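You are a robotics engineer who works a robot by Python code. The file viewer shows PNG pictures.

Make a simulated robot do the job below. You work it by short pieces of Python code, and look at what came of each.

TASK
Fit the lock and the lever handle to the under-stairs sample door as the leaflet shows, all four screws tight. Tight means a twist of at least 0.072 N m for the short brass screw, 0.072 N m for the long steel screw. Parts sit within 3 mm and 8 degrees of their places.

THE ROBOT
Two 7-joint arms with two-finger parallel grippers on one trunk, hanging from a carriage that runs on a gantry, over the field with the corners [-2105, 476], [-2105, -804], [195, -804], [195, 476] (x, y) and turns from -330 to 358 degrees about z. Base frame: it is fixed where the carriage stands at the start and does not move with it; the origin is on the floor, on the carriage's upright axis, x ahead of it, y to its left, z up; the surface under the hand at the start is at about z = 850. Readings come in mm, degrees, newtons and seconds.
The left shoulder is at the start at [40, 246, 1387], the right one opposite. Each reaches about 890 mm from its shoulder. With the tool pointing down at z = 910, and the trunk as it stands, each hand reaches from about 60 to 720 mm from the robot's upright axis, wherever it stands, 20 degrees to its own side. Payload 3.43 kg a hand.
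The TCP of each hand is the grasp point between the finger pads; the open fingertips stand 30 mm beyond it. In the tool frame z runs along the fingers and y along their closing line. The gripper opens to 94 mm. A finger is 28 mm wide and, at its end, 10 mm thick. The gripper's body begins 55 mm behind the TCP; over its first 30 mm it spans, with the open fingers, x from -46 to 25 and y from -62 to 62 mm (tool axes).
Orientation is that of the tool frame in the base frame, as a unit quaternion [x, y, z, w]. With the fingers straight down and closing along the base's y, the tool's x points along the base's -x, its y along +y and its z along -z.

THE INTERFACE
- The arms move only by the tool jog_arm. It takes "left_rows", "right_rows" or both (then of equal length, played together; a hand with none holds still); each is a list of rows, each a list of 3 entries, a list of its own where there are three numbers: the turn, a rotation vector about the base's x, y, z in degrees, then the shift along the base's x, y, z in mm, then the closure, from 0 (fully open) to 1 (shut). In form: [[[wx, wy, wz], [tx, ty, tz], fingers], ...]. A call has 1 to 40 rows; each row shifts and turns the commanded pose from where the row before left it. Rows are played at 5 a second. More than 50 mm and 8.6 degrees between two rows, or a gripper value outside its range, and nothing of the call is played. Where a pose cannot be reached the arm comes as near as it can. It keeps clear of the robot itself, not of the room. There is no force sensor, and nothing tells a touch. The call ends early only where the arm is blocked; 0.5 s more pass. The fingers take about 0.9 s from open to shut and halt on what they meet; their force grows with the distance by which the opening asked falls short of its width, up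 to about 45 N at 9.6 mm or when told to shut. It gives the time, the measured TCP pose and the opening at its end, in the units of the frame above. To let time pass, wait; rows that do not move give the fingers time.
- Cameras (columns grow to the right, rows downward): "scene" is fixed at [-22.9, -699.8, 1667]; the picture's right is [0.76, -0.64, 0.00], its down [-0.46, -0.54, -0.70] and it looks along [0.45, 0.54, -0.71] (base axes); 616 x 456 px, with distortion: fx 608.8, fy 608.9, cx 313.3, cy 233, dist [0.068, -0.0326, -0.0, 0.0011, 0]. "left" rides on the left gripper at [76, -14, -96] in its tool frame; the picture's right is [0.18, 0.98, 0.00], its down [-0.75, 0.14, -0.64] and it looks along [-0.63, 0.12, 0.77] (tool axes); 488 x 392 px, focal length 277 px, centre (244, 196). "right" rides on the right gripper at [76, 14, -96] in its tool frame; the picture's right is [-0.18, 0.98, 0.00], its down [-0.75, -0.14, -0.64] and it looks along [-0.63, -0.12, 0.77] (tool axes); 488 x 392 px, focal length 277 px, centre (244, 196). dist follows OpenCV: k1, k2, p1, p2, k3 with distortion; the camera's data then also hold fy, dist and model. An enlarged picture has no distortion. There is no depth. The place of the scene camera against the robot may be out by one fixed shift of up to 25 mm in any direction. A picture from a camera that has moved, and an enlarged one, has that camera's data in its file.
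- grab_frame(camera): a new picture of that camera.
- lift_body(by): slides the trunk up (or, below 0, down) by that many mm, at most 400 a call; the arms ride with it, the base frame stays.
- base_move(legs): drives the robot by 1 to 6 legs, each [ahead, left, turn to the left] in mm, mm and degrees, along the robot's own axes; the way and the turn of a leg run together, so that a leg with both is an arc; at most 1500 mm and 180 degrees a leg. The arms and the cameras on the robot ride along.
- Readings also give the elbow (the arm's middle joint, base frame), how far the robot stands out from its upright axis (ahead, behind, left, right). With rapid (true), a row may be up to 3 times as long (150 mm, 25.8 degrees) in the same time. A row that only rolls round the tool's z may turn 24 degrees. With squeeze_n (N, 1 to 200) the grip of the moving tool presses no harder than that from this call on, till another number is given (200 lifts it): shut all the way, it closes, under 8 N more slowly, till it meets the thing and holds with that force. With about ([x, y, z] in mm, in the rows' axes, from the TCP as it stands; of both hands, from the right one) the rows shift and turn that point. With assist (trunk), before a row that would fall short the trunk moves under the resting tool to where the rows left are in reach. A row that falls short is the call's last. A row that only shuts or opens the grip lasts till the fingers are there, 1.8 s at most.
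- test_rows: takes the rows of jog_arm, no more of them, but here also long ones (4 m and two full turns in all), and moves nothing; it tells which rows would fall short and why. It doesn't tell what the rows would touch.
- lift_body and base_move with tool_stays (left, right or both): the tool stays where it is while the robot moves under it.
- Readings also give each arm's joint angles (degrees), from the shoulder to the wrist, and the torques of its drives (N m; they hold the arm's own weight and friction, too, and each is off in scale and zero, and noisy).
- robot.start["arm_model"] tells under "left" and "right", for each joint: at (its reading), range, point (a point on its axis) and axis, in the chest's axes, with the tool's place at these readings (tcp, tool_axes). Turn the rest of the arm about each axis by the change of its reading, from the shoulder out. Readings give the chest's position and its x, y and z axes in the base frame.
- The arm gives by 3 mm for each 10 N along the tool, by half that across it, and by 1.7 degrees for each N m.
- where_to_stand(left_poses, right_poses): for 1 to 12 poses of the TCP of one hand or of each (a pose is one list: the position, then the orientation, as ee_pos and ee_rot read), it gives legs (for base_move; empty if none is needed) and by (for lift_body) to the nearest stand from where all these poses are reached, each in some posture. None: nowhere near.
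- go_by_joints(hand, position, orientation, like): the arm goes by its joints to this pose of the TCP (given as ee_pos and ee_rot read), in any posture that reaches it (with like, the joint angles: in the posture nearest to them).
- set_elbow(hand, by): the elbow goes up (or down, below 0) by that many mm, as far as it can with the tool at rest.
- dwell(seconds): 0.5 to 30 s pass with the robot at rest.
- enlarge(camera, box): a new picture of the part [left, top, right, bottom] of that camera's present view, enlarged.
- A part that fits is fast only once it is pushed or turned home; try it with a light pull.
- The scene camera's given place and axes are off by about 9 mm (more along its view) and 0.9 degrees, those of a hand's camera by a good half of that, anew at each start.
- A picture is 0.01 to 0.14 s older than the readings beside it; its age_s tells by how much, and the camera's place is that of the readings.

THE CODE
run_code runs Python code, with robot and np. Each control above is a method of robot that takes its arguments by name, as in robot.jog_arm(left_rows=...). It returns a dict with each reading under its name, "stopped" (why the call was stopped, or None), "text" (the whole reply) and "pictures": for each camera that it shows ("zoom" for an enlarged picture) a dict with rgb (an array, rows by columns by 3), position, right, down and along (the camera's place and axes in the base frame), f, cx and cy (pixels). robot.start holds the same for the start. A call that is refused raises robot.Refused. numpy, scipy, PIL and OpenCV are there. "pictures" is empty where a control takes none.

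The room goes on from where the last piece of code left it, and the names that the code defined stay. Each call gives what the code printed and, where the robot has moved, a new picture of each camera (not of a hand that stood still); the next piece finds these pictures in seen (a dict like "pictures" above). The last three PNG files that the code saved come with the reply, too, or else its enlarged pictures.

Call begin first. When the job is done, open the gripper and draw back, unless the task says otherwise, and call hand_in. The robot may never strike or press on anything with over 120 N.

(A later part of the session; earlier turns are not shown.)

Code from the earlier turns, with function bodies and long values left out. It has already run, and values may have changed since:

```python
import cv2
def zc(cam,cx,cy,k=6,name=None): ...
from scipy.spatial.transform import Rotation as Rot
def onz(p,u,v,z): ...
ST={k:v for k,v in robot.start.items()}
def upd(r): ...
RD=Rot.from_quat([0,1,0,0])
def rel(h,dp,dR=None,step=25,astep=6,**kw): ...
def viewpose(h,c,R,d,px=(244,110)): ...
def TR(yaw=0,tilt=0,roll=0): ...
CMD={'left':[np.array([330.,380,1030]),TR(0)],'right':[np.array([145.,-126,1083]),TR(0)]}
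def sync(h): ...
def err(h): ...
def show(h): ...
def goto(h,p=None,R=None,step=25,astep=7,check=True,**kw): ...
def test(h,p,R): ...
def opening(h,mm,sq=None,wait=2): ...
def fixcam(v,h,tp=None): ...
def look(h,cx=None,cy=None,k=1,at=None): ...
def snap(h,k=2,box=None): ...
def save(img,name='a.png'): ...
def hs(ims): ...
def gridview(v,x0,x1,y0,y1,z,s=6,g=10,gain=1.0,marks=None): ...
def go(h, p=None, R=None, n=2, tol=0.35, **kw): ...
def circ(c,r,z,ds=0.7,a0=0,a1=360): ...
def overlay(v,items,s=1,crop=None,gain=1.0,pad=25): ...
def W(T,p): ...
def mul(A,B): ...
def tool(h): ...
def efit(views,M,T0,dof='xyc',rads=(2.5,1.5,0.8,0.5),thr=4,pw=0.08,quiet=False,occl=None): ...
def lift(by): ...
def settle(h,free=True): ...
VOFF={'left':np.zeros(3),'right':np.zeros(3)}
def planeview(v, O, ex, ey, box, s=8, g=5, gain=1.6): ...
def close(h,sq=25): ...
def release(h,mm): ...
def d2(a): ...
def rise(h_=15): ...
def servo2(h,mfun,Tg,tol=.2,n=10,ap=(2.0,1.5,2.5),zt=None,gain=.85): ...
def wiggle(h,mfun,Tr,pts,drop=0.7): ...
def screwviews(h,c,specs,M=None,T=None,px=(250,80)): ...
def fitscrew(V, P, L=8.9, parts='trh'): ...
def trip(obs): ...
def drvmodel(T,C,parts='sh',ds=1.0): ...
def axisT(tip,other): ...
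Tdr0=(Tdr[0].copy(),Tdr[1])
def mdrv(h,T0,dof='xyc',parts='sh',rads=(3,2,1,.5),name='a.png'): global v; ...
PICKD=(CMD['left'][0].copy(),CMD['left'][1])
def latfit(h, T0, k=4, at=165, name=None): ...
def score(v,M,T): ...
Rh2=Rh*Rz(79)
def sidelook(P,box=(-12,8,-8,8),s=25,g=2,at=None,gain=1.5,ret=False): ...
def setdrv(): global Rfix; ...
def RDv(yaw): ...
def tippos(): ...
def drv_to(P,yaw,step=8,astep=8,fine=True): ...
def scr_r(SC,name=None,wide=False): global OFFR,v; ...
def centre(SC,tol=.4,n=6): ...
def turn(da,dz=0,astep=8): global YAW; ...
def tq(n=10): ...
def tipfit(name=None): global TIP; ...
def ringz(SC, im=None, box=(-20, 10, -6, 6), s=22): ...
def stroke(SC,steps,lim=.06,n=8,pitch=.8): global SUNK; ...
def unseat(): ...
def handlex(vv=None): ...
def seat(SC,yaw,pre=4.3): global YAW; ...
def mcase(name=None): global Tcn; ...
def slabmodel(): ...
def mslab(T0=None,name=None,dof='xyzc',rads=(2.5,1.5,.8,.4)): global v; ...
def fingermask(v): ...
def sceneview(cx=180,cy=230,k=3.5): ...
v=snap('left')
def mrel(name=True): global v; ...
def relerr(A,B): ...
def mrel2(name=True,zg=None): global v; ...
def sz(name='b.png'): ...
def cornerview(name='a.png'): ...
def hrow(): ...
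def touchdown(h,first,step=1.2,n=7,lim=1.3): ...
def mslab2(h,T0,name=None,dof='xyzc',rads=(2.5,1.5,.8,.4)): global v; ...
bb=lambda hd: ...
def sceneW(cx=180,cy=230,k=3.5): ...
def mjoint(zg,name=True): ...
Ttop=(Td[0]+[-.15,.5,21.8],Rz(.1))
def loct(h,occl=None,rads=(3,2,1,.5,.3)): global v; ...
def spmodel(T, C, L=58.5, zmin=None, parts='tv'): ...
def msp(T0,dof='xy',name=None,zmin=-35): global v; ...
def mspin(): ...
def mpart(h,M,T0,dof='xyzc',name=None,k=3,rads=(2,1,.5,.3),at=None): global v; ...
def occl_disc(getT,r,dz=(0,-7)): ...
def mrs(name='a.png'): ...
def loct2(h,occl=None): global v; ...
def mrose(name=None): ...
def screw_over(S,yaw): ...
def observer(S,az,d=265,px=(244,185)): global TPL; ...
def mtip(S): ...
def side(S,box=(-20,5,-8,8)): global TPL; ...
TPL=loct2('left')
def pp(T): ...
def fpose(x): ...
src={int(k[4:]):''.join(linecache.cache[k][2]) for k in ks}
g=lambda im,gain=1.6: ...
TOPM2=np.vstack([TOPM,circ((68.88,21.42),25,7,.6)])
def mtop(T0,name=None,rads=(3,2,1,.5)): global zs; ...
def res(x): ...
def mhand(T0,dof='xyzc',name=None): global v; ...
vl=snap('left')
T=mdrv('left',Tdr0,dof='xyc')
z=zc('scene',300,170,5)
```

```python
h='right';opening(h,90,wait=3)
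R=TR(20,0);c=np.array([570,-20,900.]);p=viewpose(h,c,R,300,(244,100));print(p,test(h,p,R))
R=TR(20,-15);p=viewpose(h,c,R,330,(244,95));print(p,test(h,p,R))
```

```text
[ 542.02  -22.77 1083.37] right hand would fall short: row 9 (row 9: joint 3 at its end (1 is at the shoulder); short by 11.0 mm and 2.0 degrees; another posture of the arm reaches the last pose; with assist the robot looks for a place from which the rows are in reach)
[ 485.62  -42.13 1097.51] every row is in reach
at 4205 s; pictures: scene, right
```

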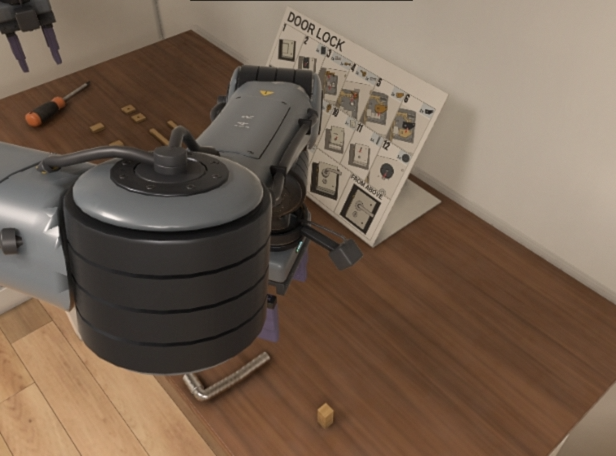

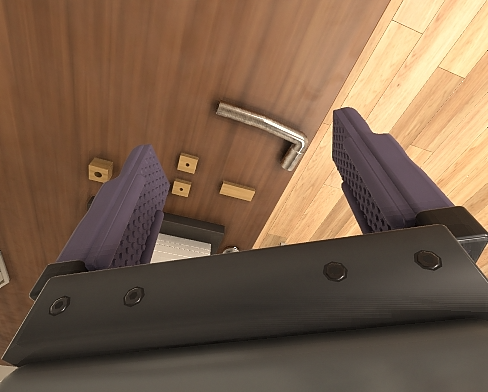

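```python
cC=np.array([331.1,-116.7,860.]);VC=[]
for yaw,tl,d,px in ((200,15,215,(244,95)),(110,15,215,(244,95)),(120,-28,230,(244,185))):
    R=TR(yaw,tl);p=viewpose(h,cC,R,d,px);print(p)
    goto(h,p+[0,0,30],R);goto(h,p,R,step=10);settle(h);VC.append(look(h,k=3,at=cC))
    if yaw==200: zz=dict(zc('scene',310,175,4));save(cv2.resize(zz['rgb'],None,fx=2,fy=2),'b.png')
z=VC[2];d=z['position']-cC;print(d);d[2]=0;d/=np.linalg.norm(d)
save(hs([gridview(x,296,366,-152,-82,861,6,10,1.3) for x in VC[:2]]+[planeview(z,np.array([*cC[:2],850.5]),[0,0,-1],np.cross([0,0,1],d),(-35,20,-32,32),s=9,g=4,gain=1.3)]),'a.png')
```

```text
[ 300.84 -128.45  960.06]
[319.35 -86.44 960.06]
[ 366.57 -204.34  906.59]
[  82.7  -190.5    96.85]
at 4218 s; pictures: scene, right, b.png, a.png
```

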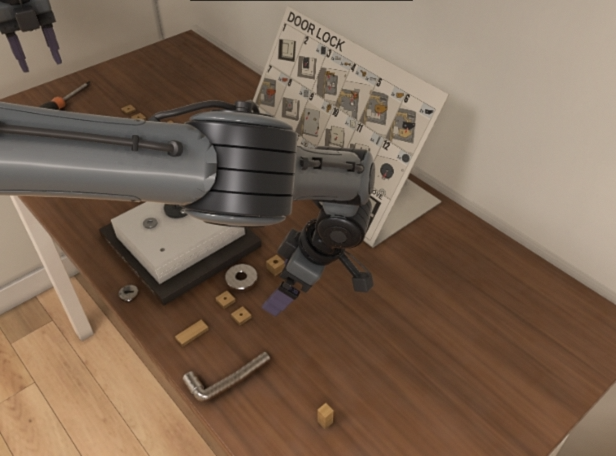

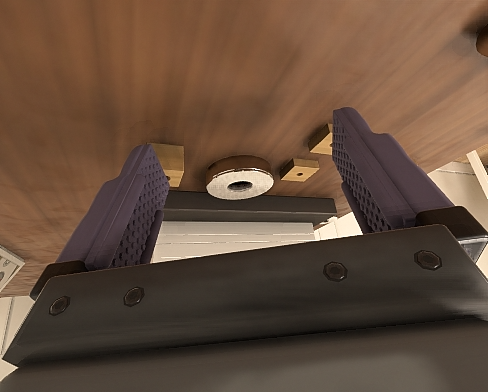

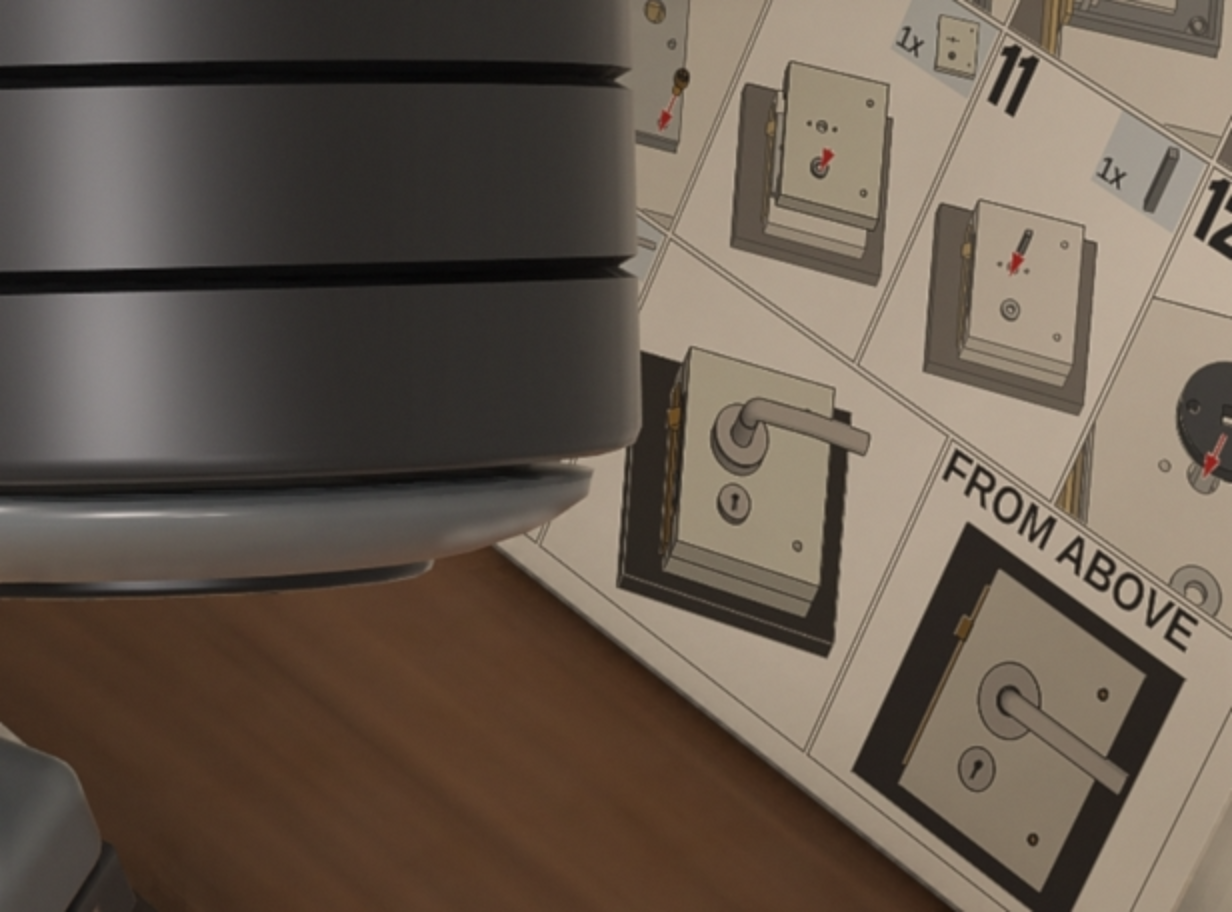

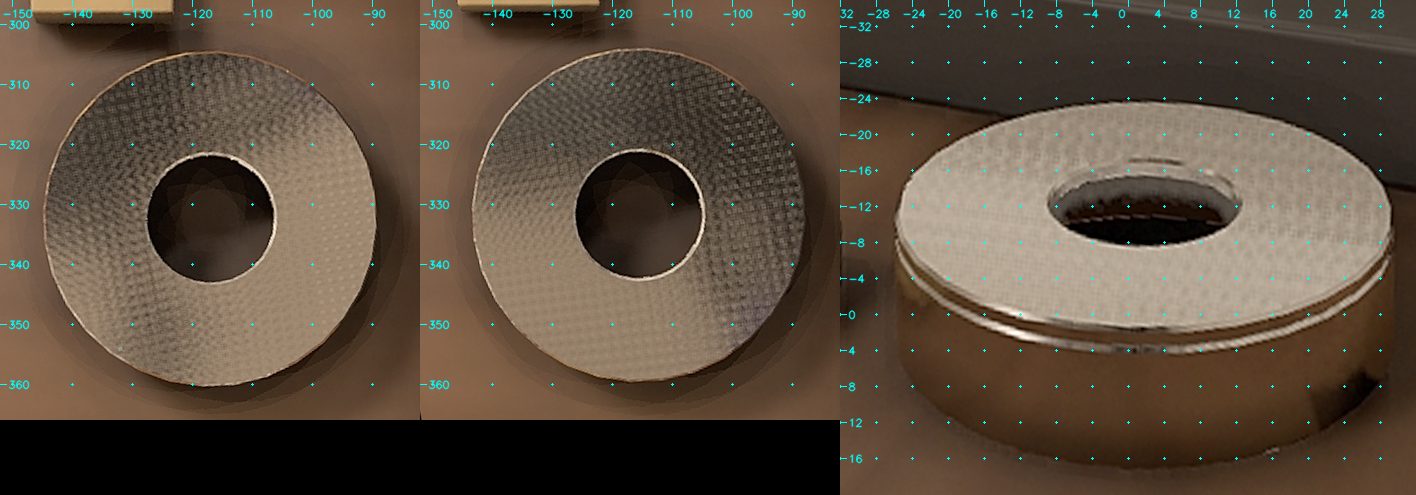

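```python
best=[]
for r in (26.6,27,27.3,27.6):
  for z0 in (861,863,865):
    M=np.vstack([circ((0,0),r,0,.5),circ((0,0),10.3,0,.4)]);T=efit(VC,M,(np.array([332,-116.2,z0]),Rot.identity()),'xyz',rads=(1.5,.8,.4),quiet=True,pw=.01);best.append((np.mean([score(x,M,T) for x in VC]),r,T[0]))
best.sort(key=lambda x:-x[0]);[print(b) for b in best[:5]]
r=best[0][1];RCV=np.vstack([circ((0,0),r,0,.5),circ((0,0),10.3,0,.4)]);Tc=(best[0][2],Rot.identity())
for x in VC: efit(x,RCV,Tc,'xyz',rads=(1.5,.8,.4),pw=.01)
save(hs([overlay(x,[(RCV,Tc),(circ((0,0),r,850.6-Tc[0][2],.6),Tc)],1.3,gain=1.3) for x in VC]),'a.png')
```

```text
(np.float32(6.3213477), 27.3, array([ 332.9 , -116.99,  863.53]))
(np.float32(5.8803864), 27.6, array([ 332.67, -116.93,  863.41]))
(np.float32(5.659824), 27, array([ 332.7 , -116.84,  863.57]))
(np.float32(5.643551), 27.3, array([ 331.98, -115.79,  862.95]))
(np.float32(5.345279), 27.6, array([ 332.53, -116.41,  863.17]))
  fit [ 332.89 -117.04  863.85] rot [0. 0. 0.] n 499 / 504 in0.2: 0.86
  fit [ 331.71 -115.89  864.07] rot [0. 0. 0.] n 500 / 504 in0.2: 0.87
  fit [ 333.52 -117.67  863.84] rot [0. 0. 0.] n 493 / 504 in0.2: 0.75
at 4218 s; pictures: a.png
```

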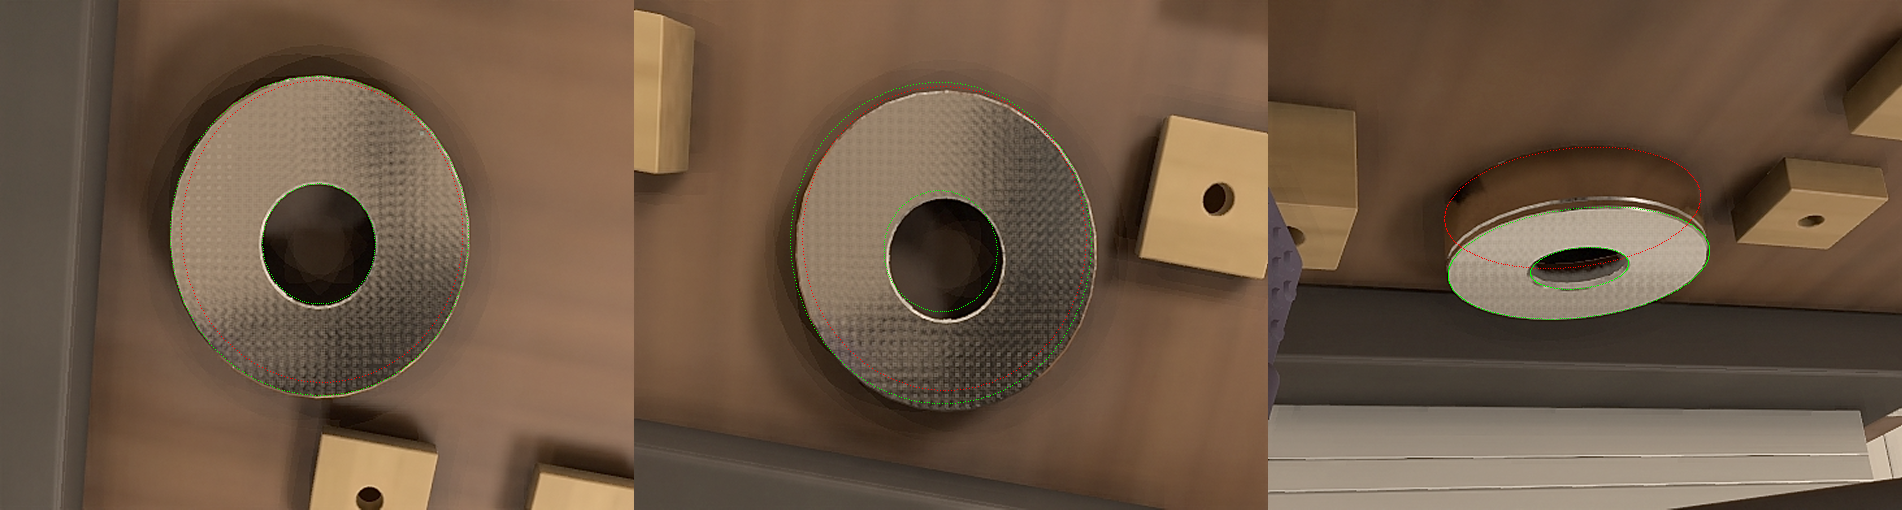

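```python
Tc=(np.array([332.7,-116.9,863.8]),Rot.identity());Rs=TR(215)
rel(h,[0,0,70],step=15);opening(h,64,wait=3);goto(h,Tc[0]+[0,0,110],Rs);go(h,Tc[0]+[0,0,30.3+18],Rs,step=10);settle(h)
Tc,hd=mpart(h,RCV,Tc,dof='xyz',rads=(3,2,1,.5,.3))
for i in range(5):
    if abs(hd[0][1])<.45 and abs(hd[0][0])<.8: break
    rel(h,CMD[h][1].apply([hd[0][0]*.7,(hd[0][1])*.7,0]));settle(h);Tc,hd=mpart(h,RCV,Tc,dof='xyz')
lift(-12);Tc,hd=mpart(h,RCV,Tc,dof='xyz');vv=snap(h);save(vv['rgb'][:540],'a.png')
```

```text
in tool [ 1.38 -0.46 48.5 ] rot [  0.05   0.05 145.02] open 64.6 sc 7.5
in tool [ 0.37 -0.21 48.48] rot [  0.08   0.08 145.07] open 64.6 sc 7.5
in tool [-0.06 -0.29 36.66] rot [  0.08   0.08 145.07] open 64.6 sc 7.6
at 4234 s; pictures: scene, right, left, a.png
```

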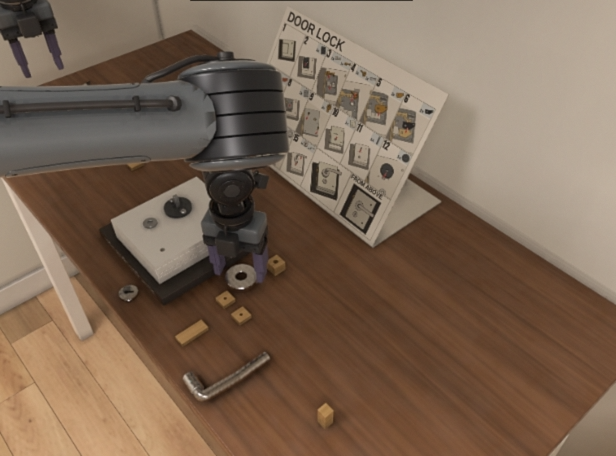

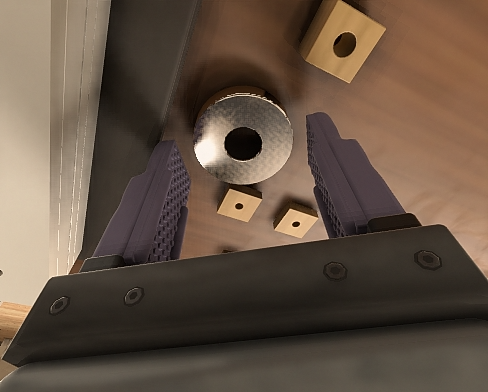

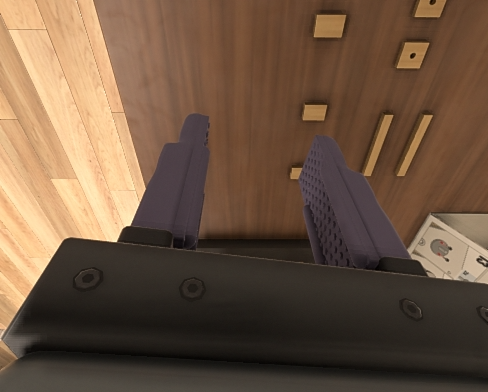

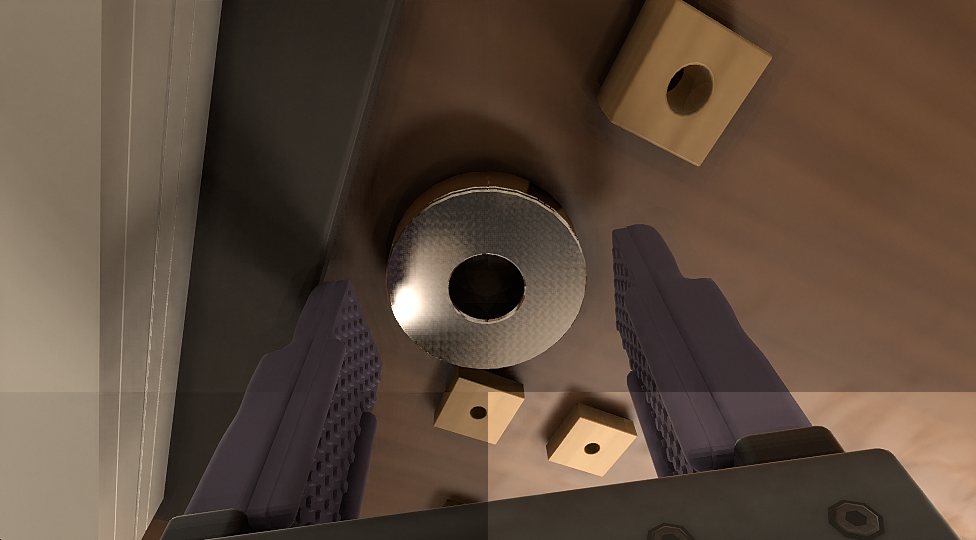

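```python
save(hs([gridview(vv,290,380,-110,-40,zq,6,10,2.2) for zq in (850.6,871)]),'a.png')
```

```text
at 4234 s; pictures: a.png
```

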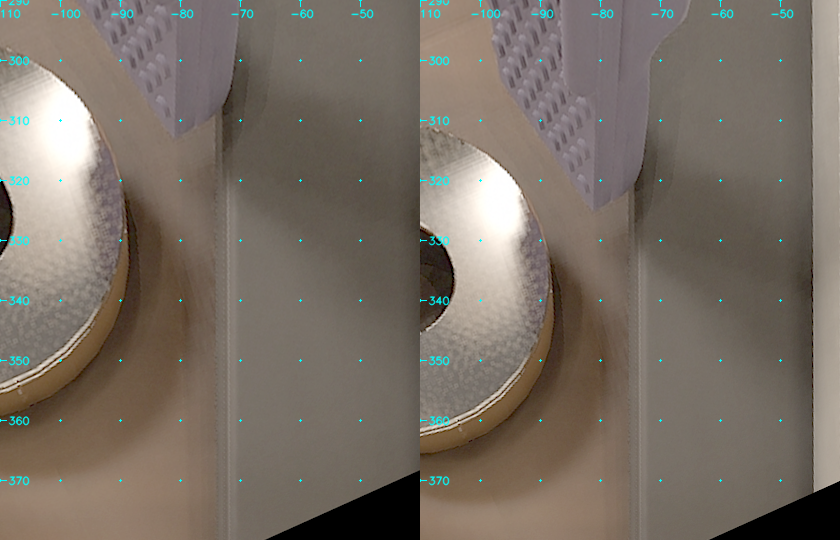

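```python
print(onz(vv,598,102,850.6),onz(vv,697,166,872),onz(vv,523,383,862),onz(vv,463,370,862))
lift(12);opening(h,61.5,wait=3);Rs=TR(233);go(h,Tc[0]+[0,0,30.3+18],Rs,step=10);settle(h)
Tc,hd=mpart(h,RCV,Tc,dof='xyz',rads=(3,2,1,.5,.3))
for i in range(5):
    if abs(hd[0][1])<.45 and abs(hd[0][0])<.8: break
    rel(h,CMD[h][1].apply([hd[0][0]*.7,(hd[0][1])*.7,0]));settle(h);Tc,hd=mpart(h,RCV,Tc,dof='xyz')
lift(-9);Tc,hd=mpart(h,RCV,Tc,dof='xyz');vv=snap(h);save(vv['rgb'][:540],'a.png');save(gridview(vv,280,400,-160,-60,CMD[h][0][2]-30,6,10,2.2),'b.png')
```

```text
[ 383.49 -122.81  850.6 ] [ 383.88 -143.85  872.  ] [ 306.23 -140.42  862.  ] [ 303.53 -121.1   862.  ]
in tool [ 0.36  1.08 48.81] rot [  0.01  -0.03 126.97] open 61.6 sc 7.6
in tool [-0.57 -0.12 48.77] rot [  0.02  -0.05 126.94] open 61.6 sc 7.7
in tool [-0.07 -0.09 39.82] rot [  0.02  -0.05 126.94] open 61.6 sc 7.4
at 4241 s; pictures: scene, right, left, a.png, b.png
```

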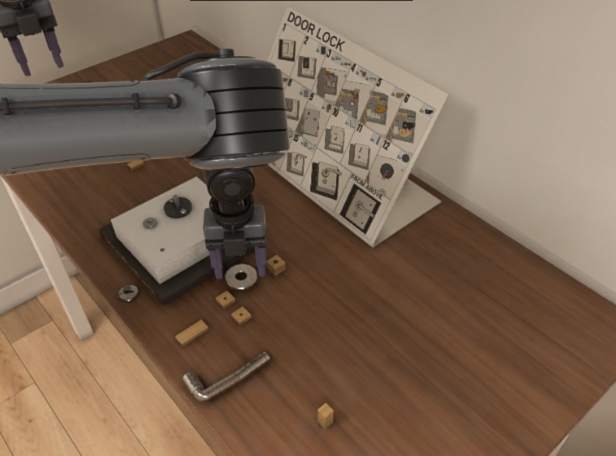

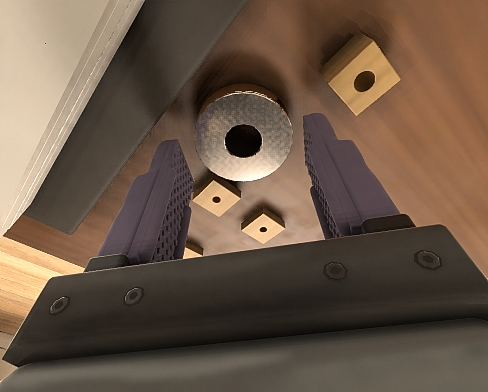

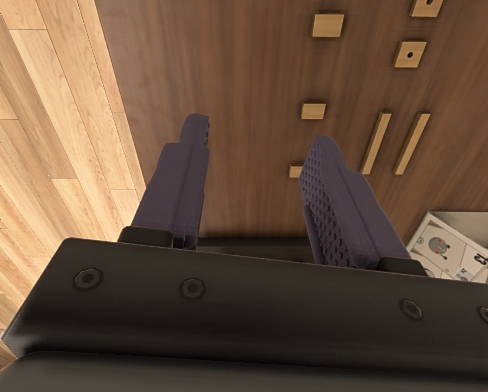

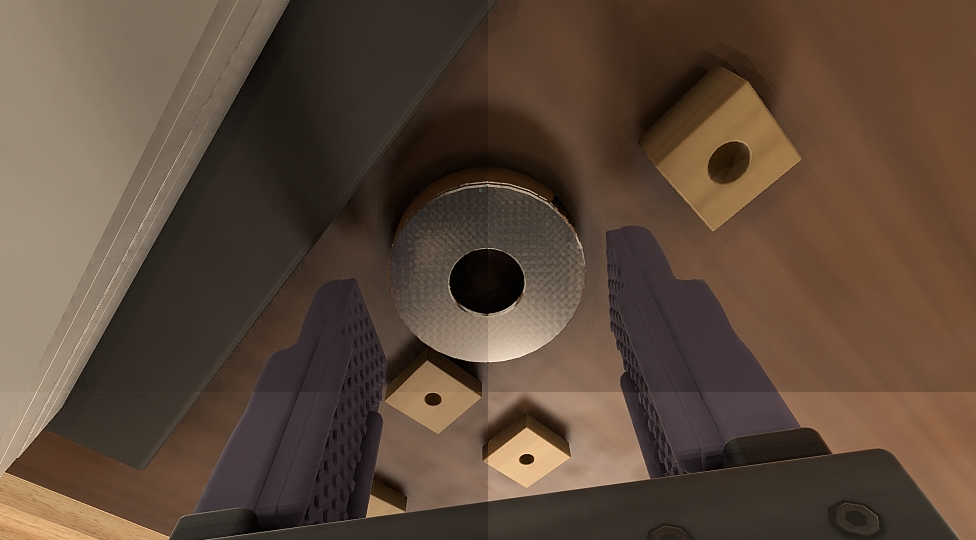

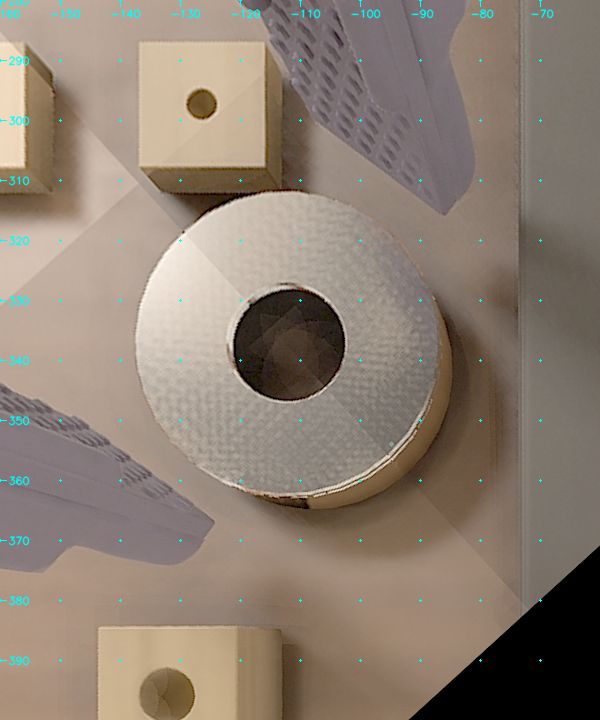

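```python
lift(-12);Tc,hd=mpart(h,RCV,Tc,dof='xyz');lift(-(hd[0][2]-19.3));Tc,hd=mpart(h,RCV,Tc,dof='xyz');print(err(h))
close(h,12);close(h,40);Tc,hd=mpart(h,RCV,Tc,dof='xyz')
rise(15);T,HC=mpart(h,RCV,mul(tool(h),hd),dof='xyzab',name='a.png')
```

```text
in tool [-0.57 -0.69 28.05] rot [  0.02  -0.05 126.94] open 61.6 sc 7.7
in tool [-0.81  0.04 18.75] rot [  0.02  -0.05 126.94] open 61.6 sc 7.8
[-1.25  0.61 -0.39 -0.03  0.06  0.07]
closed right 53.1
closed right 52.7
in tool [ 0.33 -0.02 18.48] rot [  0.    -0.07 126.92] open 52.7 sc 8.6
in tool [ 0.05 -0.08 19.  ] rot [ -0.45   0.11 126.92] open 52.7 sc 6.5
at 4248 s; pictures: scene, right, left, a.png
```

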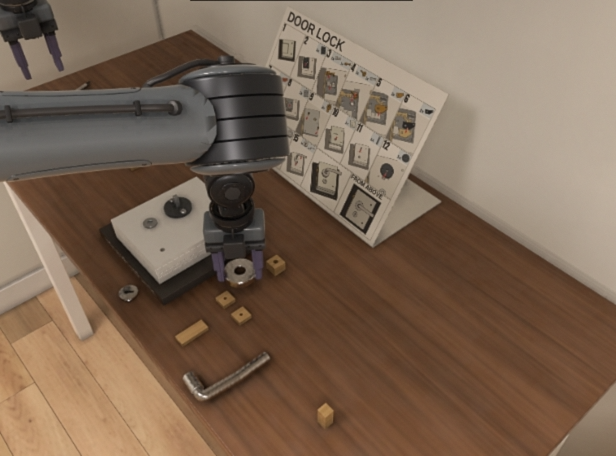

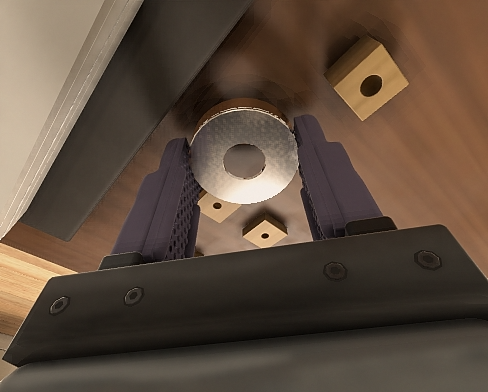

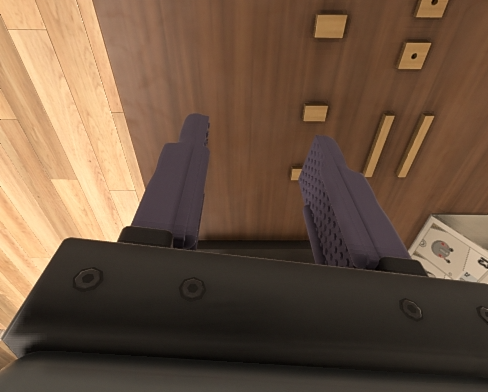

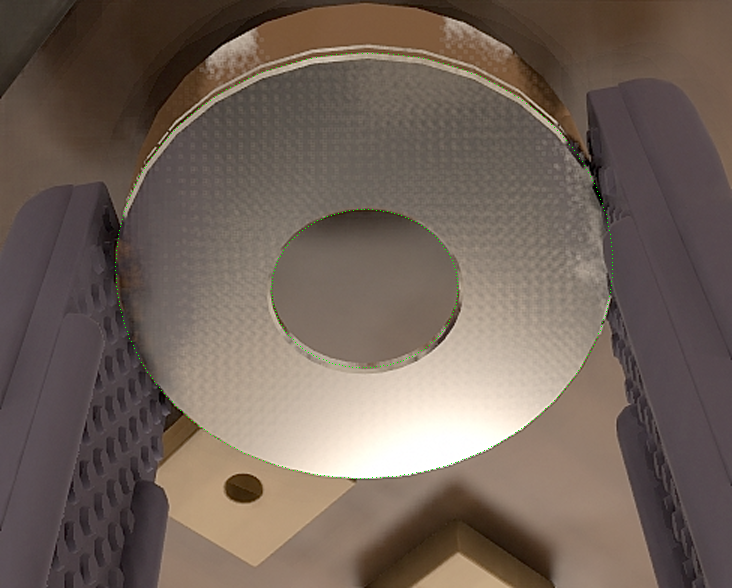

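```python
HC=(np.array([.15,-.05,18.7]),RD);Rs=TR(180)
rel(h,[0,0,992-CMD[h][0][2]],step=12);goto(h,[319.4,48.7,992],Rs,step=12,astep=4);settle(h)
T,hd=mpart(h,RCV,mul(tool(h),HC),dof='xyz')
observer(np.array([318.7,48,920.]),90,d=265,px=(244,170))
def occl_cv(vv,P): return occl_disc(lambda:mul(tool('right'),HC),29,dz=(0,-13))(vv,P)
tp=loct2(h,occl=occl_cv);print(v['score'],VOFF[h],mul(tp,HC)[0]);save(overlay(v,[(TOPM2,Ttop),(RCV,mul(tp,HC))])[:540],'a.png')
save(sidelook(np.array([318.7,48,913.3]),(-64,16,-36,36),s=10,g=4),'b.png')
```

```text
in tool [-0.83 -0.14 19.78] rot [0. 0. 0.] open 52.7 sc 6.5
[305.29 171.94 997.21]
6.3521338 [-1.   -0.44 -0.83]
6.0060153 [-1.    0.68  0.43] [320.8   49.12 973.45]
at 4258 s; pictures: scene, right, left, a.png, b.png
```

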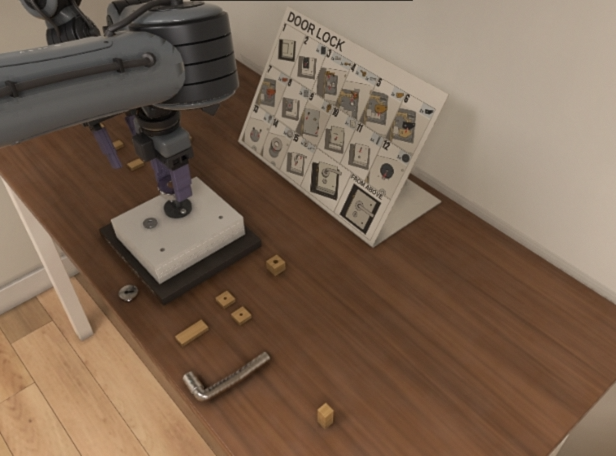

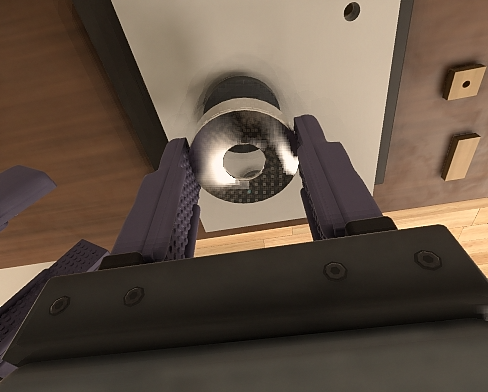

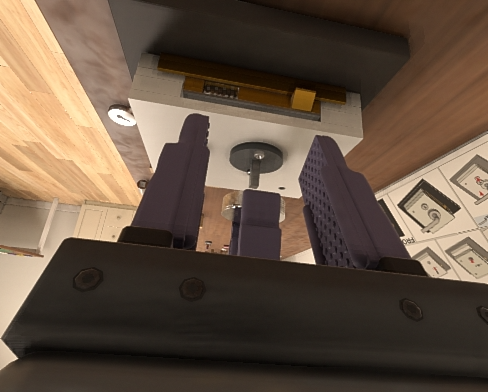

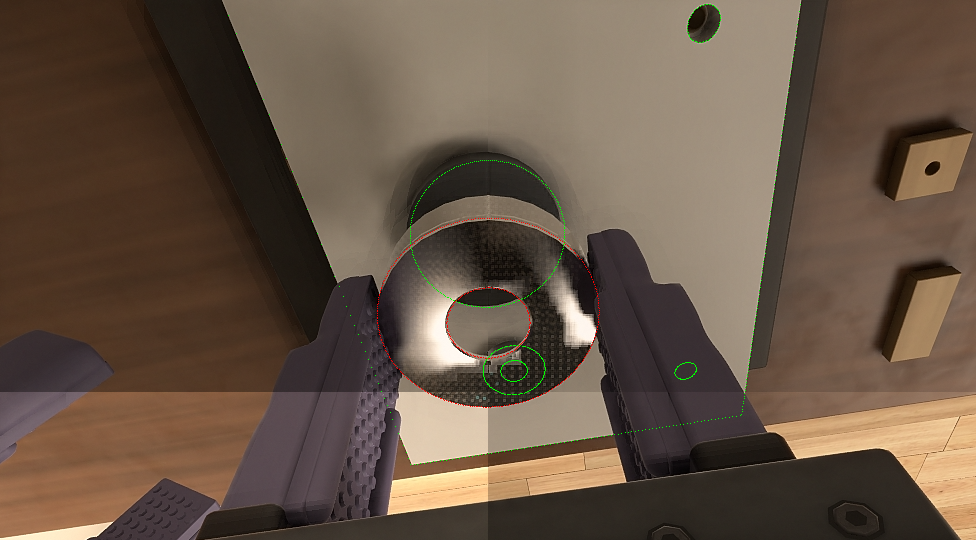

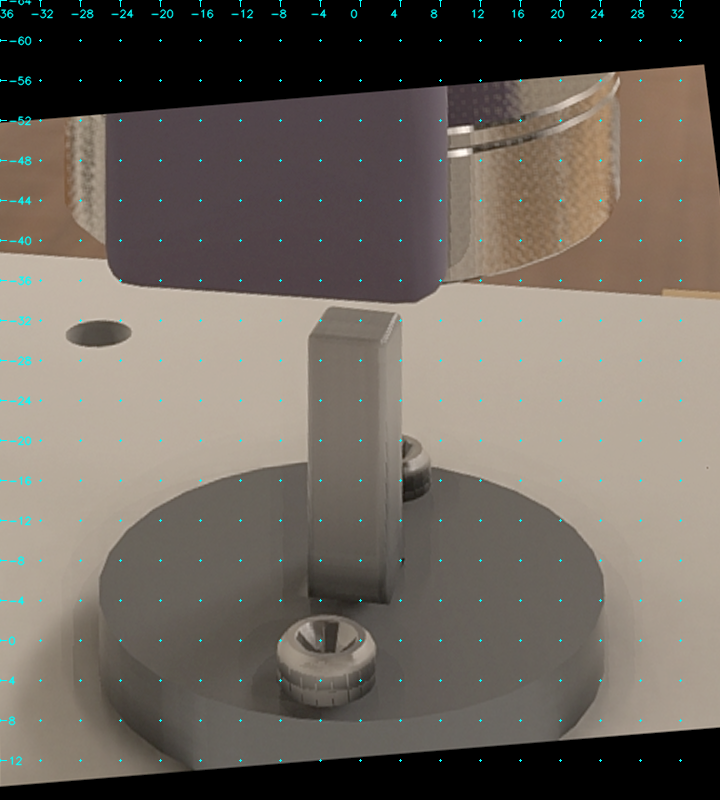

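```python
rel(h,[-.9,-.9,-12],step=4);settle(h);lift(-12);lift(-(CMD[h][0][2]-(922.3+13.2+18.7)));print(CMD[h][0],err(h))
PR=np.array([318.7,48,913.3])
def sideviews():
    z=look('left',k=4,at=PR+[0,0,10]);fixcam(z,'left',TPL);d=z['position']-PR;d[2]=0;d/=np.linalg.norm(d);lat=np.cross([0,0,1],d)
    i1=planeview(z,PR,[0,0,-1],lat,(-30,14,-34,34),14,2,1.4)
    tp=loct2(h,occl=occl_cv);zr=look(h,k=2.6,at=PR+[8,0,16]);fixcam(zr,h,tp);print(lat,v['score'],VOFF[h],mul(tp,HC)[0]);return i1,zr,tp,z
i1,zr,tp,zl=sideviews();save(i1,'b.png')
RB=circ((0,0),25,0,.4,-70,70);CB=circ((0,0),27.5,-13.2,.4,-70,70)
save(overlay(zr,[(RB,(PR,Rot.identity())),(np.vstack([RCV,CB]),(mul(tp,HC)[0],Rot.identity()))],2,gain=1.6),'a.png')
```

```text
[320.99  48.25 954.2 ] [ 0.11  0.25  2.4   0.05  0.14 -0.11]
[-0.99 -0.17  0.  ] 6.8363314 [-0.59 -0.73  0.73] [320.6   47.44 936.23]
at 4261 s; pictures: scene, right, left, b.png, a.png
```

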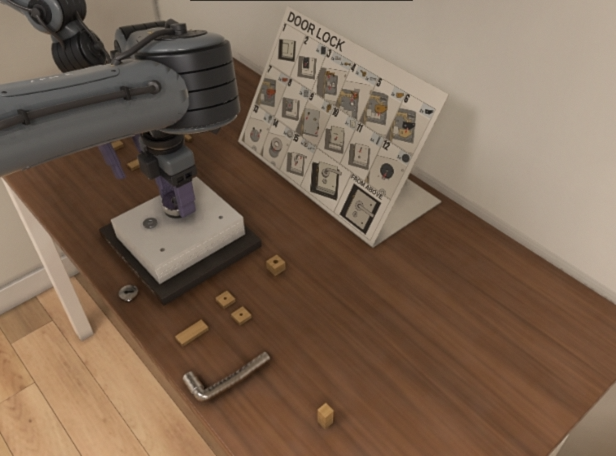

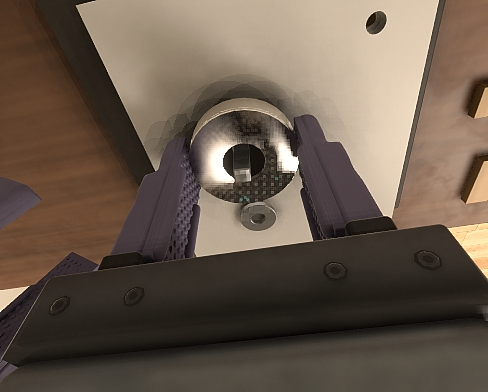

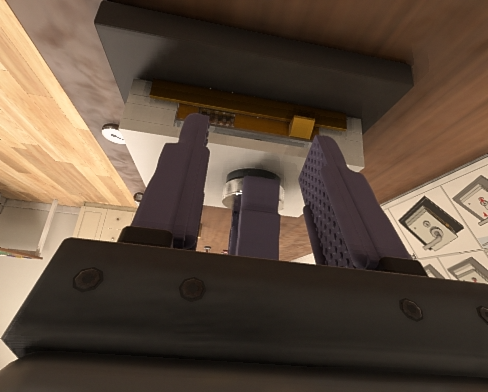

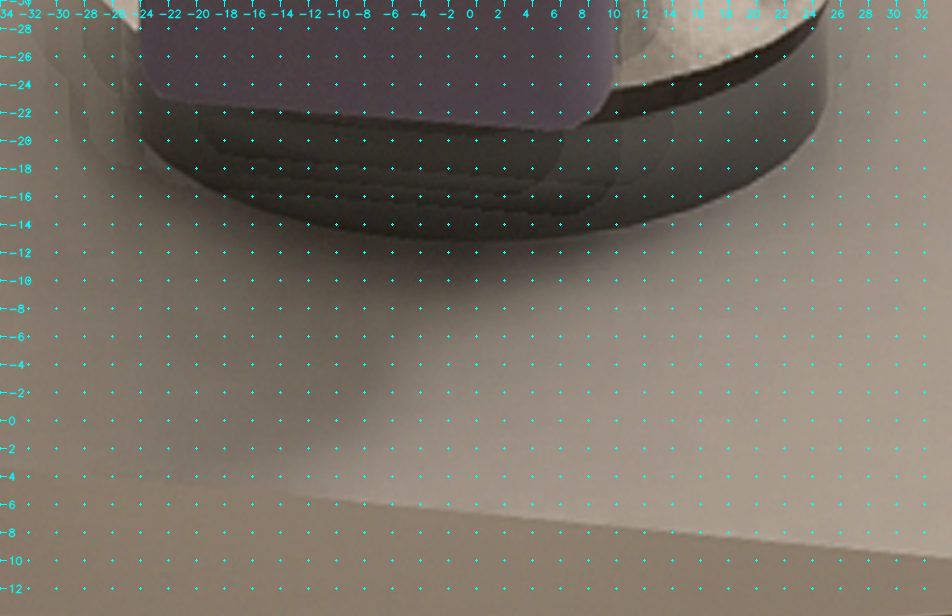

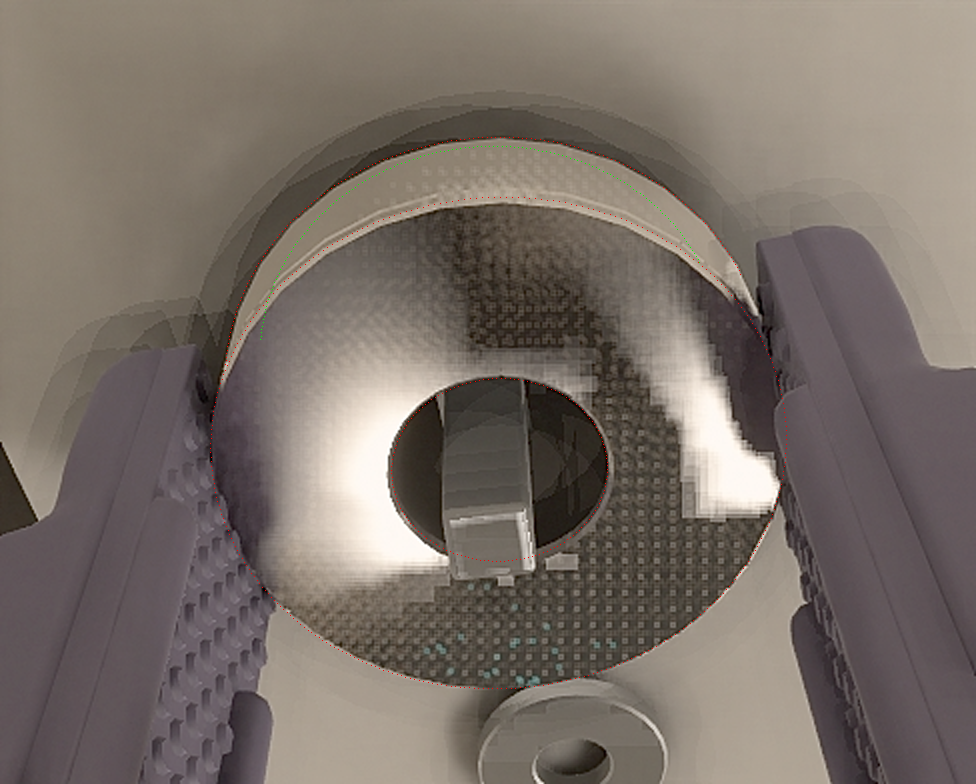

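```python
upd(robot.dwell(seconds=.5));print(err(h));settle(h,False);print(err(h))
observer(np.array([318.7,48,920.]),90,d=265,px=(244,170))
i1,zr,tp,zl=sideviews();save(i1,'b.png')
```

```text
[ 0.11  0.35  2.3   0.05  0.14 -0.11]
[ 0.11  0.35  2.3   0.05  0.14 -0.11]
[305.29 171.94 997.21]
5.2218432 [-0.5  -1.69 -1.57]
[-0.99 -0.15  0.  ] 6.773264 [-0.74 -0.7   0.52] [320.45  47.47 936.02]
at 4266 s; pictures: scene, left, b.png
```

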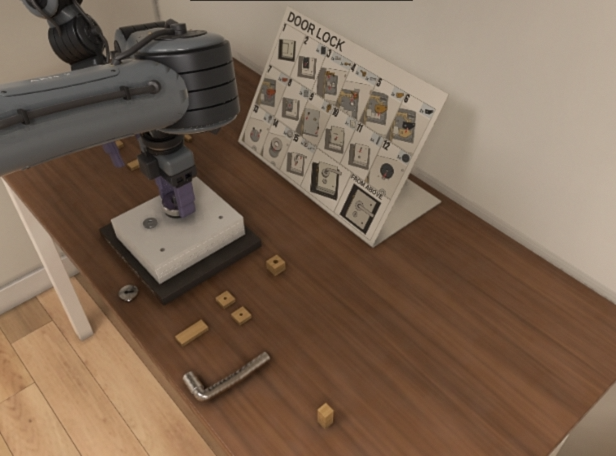

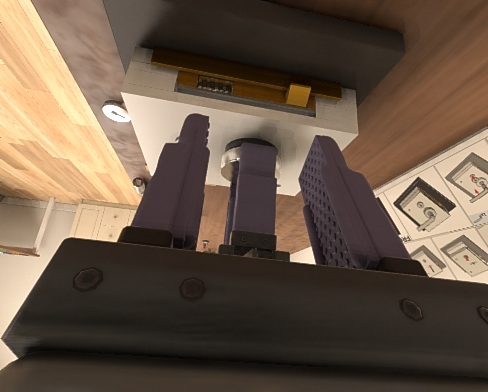

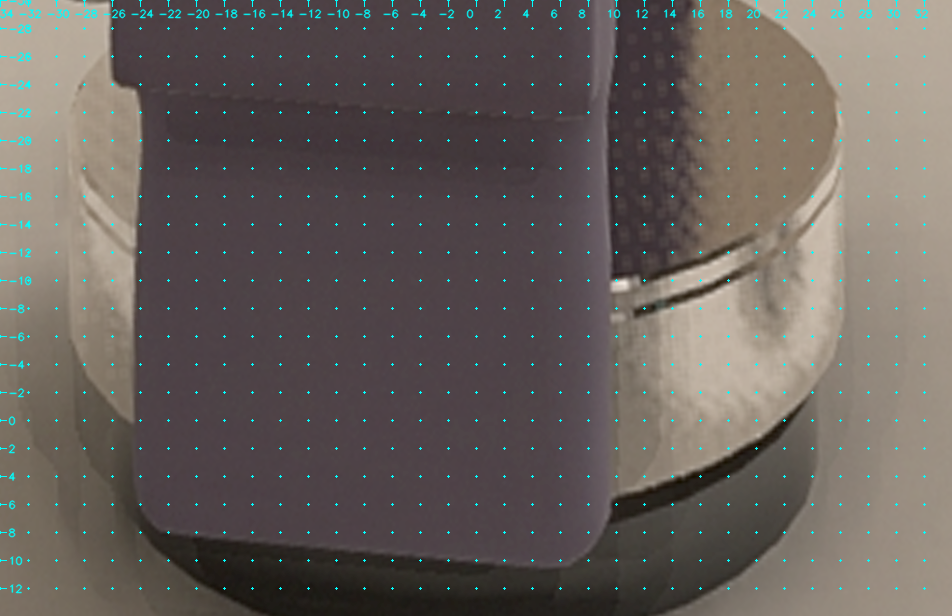

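```python
def mcv():
    tp=loct2(h,occl=occl_cv);T=mul(tp,HC);print('cover',T[0],'%.1f'%v['score'],err(h)[:3]);return T
Tg=(np.array([319.5,48.15,926.5]),Rot.identity())
T=servo2(h,mcv,Tg,tol=.22,n=7,ap=(1.0,.8,1.5))
def sv2():
    global TPL
    TPL=loct2('left');z=look('left',k=4,at=PR+[0,0,10]);fixcam(z,'left',TPL);d=z['position']-PR;d[2]=0;d/=np.linalg.norm(d);lat=np.cross([0,0,1],d)
    return planeview(z,PR,[0,0,-1],lat,(-26,16,-34,34),11,2,1.4)
ims=[sv2()]
for d in (1.5,1.5,1.5):
    lift(-d);T=mcv()
ims.append(sv2());save(hs(ims),'a.png')
```

```text
cover [320.45  47.47 936.  ] 6.8 [0.11 0.25 2.2 ]
cover [319.76  48.41 935.76] 7.0 [-0.08  0.57  0.8 ]
cover [319.31  48.15 935.02] 6.9 [-0.96  1.19  0.6 ]
cover [319.58  48.09 934.29] 6.8 [-1.06  1.29  1.5 ]
cover [319.59  48.21 934.24] 6.8 [-1.06  1.19  3.  ]
cover [319.56  48.3  934.18] 6.6 [-0.96  1.19  4.4 ]
at 4271 s; pictures: scene, left, a.png
```

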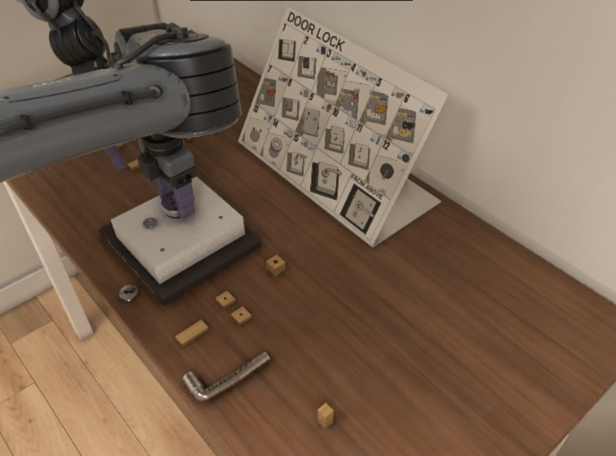

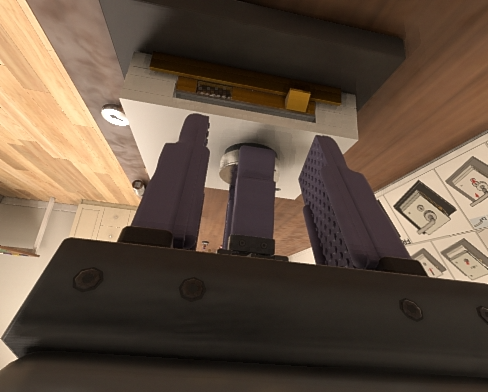

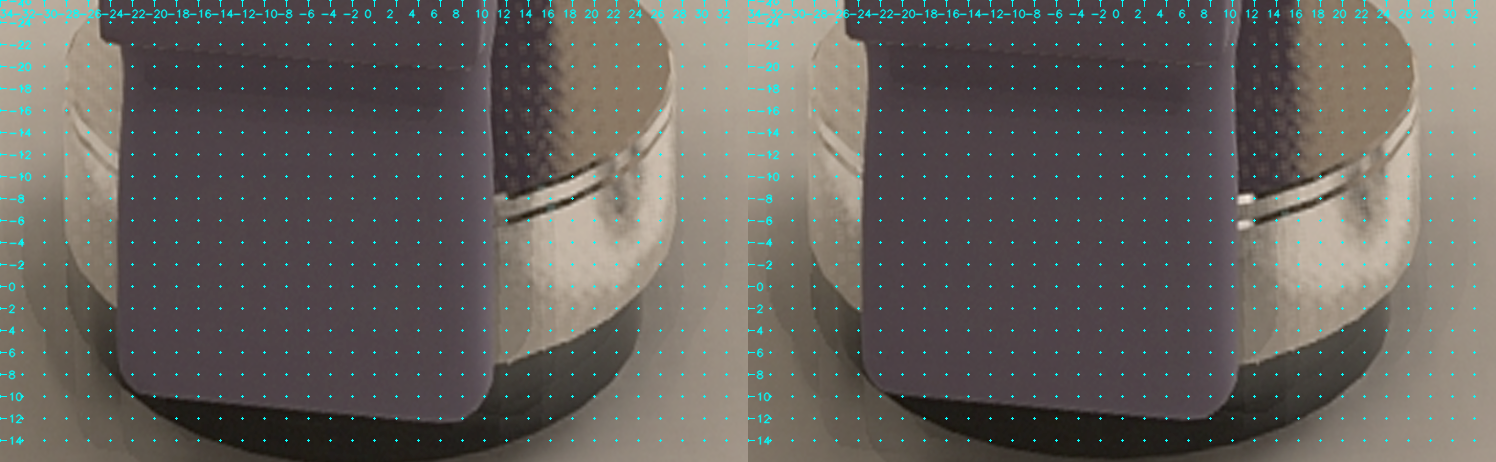

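```python
lift(4.5);T=mcv()
def rims(name='a.png',gain=2.2):
    global TPL
    TPL=loct2('left');o=[]
    z=look('left',k=4,at=PR+[0,0,10]);fixcam(z,'left',TPL);d=z['position']-PR;d[2]=0;d/=np.linalg.norm(d);lat=np.cross([0,0,1],d)
    for k in (-1,1):
        z=look('left',k=6,at=PR+lat*k*20+[0,0,8]);fixcam(z,'left',TPL)
        o.append(planeview(z,PR,[0,0,-1],lat,(-20,8,k*26-7,k*26+7),28,1,gain))
    print(lat);save(hs(o),name)
rims()
```

```text
cover [319.2   48.25 934.73] 6.9 [0.44 0.69 0.5 ]
[-0.99 -0.15  0.  ]
at 4271 s; pictures: scene, left, a.png
```

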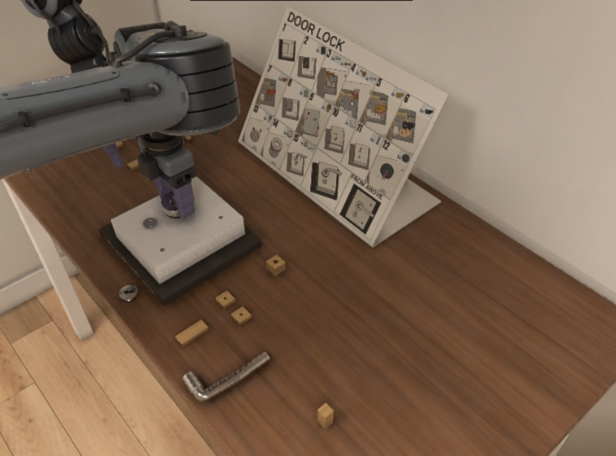

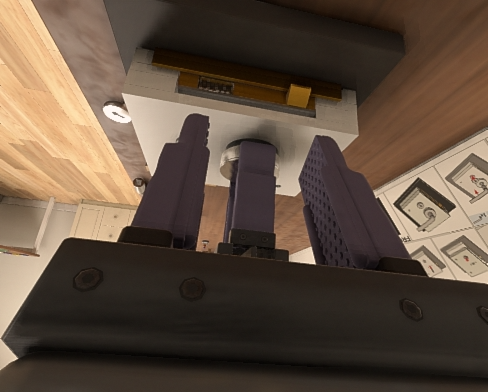

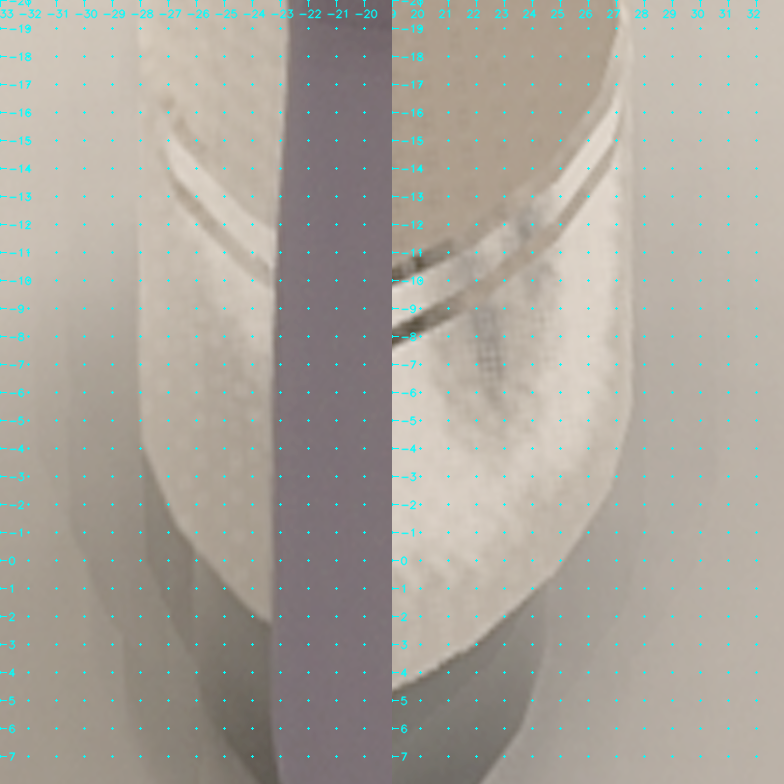

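```python
rel('left',[0,30,40],step=15)
for az in (120,150):
    Rl=TR(az-180,-30);o=np.array([*d2(az),0]);goto('left',viewpose('left',PR+[0,0,15],Rl,265,(244,170))+o*50+[0,0,40],Rl,step=20)
observer(np.array([318.7,48,920.]),171,d=265,px=(244,170));T=mcv();rims()
```

```text
[194.19  54.14 997.21]
Traceback (most recent call last):
  File "code320", line 4, in <module>
    observer(np.array([318.7,48,920.]),171,d=265,px=(244,170));T=mcv();rims()
    ~~~~~~~~^^^^^^^^^^^^^^^^^^^^^^^^^^^^^^^^^^^^^^^^^^^^^^^^^^
  File "code252", line 9, in observer
    goto('left',pl+o*50+[0,0,40],Rl,step=20);goto('left',pl,Rl,step=10);settle('left');TPL=loct2('left');print(v['score'],VOFF['left'])
    ~~~~^^^^^^^^^^^^^^^^^^^^^^^^^^^^^^^^^^^^
  File "code21", line 29, in goto
    if 'every row' not in tx: raise RuntimeError('not moved: '+tx)
                              ^^^^^^^^^^^^^^^^^^^^^^^^^^^^^^^^^^^^
RuntimeError: not moved: left hand would fall short: row 1, 2, 3 (row 1: joint 4, 5, 7 at its end (1 is at the shoulder); short by 20.0 mm and 6.0 degrees; another posture of the arm reaches the last pose; with assist the robot looks for a place from which the rows are in reach)
at 4276 s; pictures: scene, left
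```

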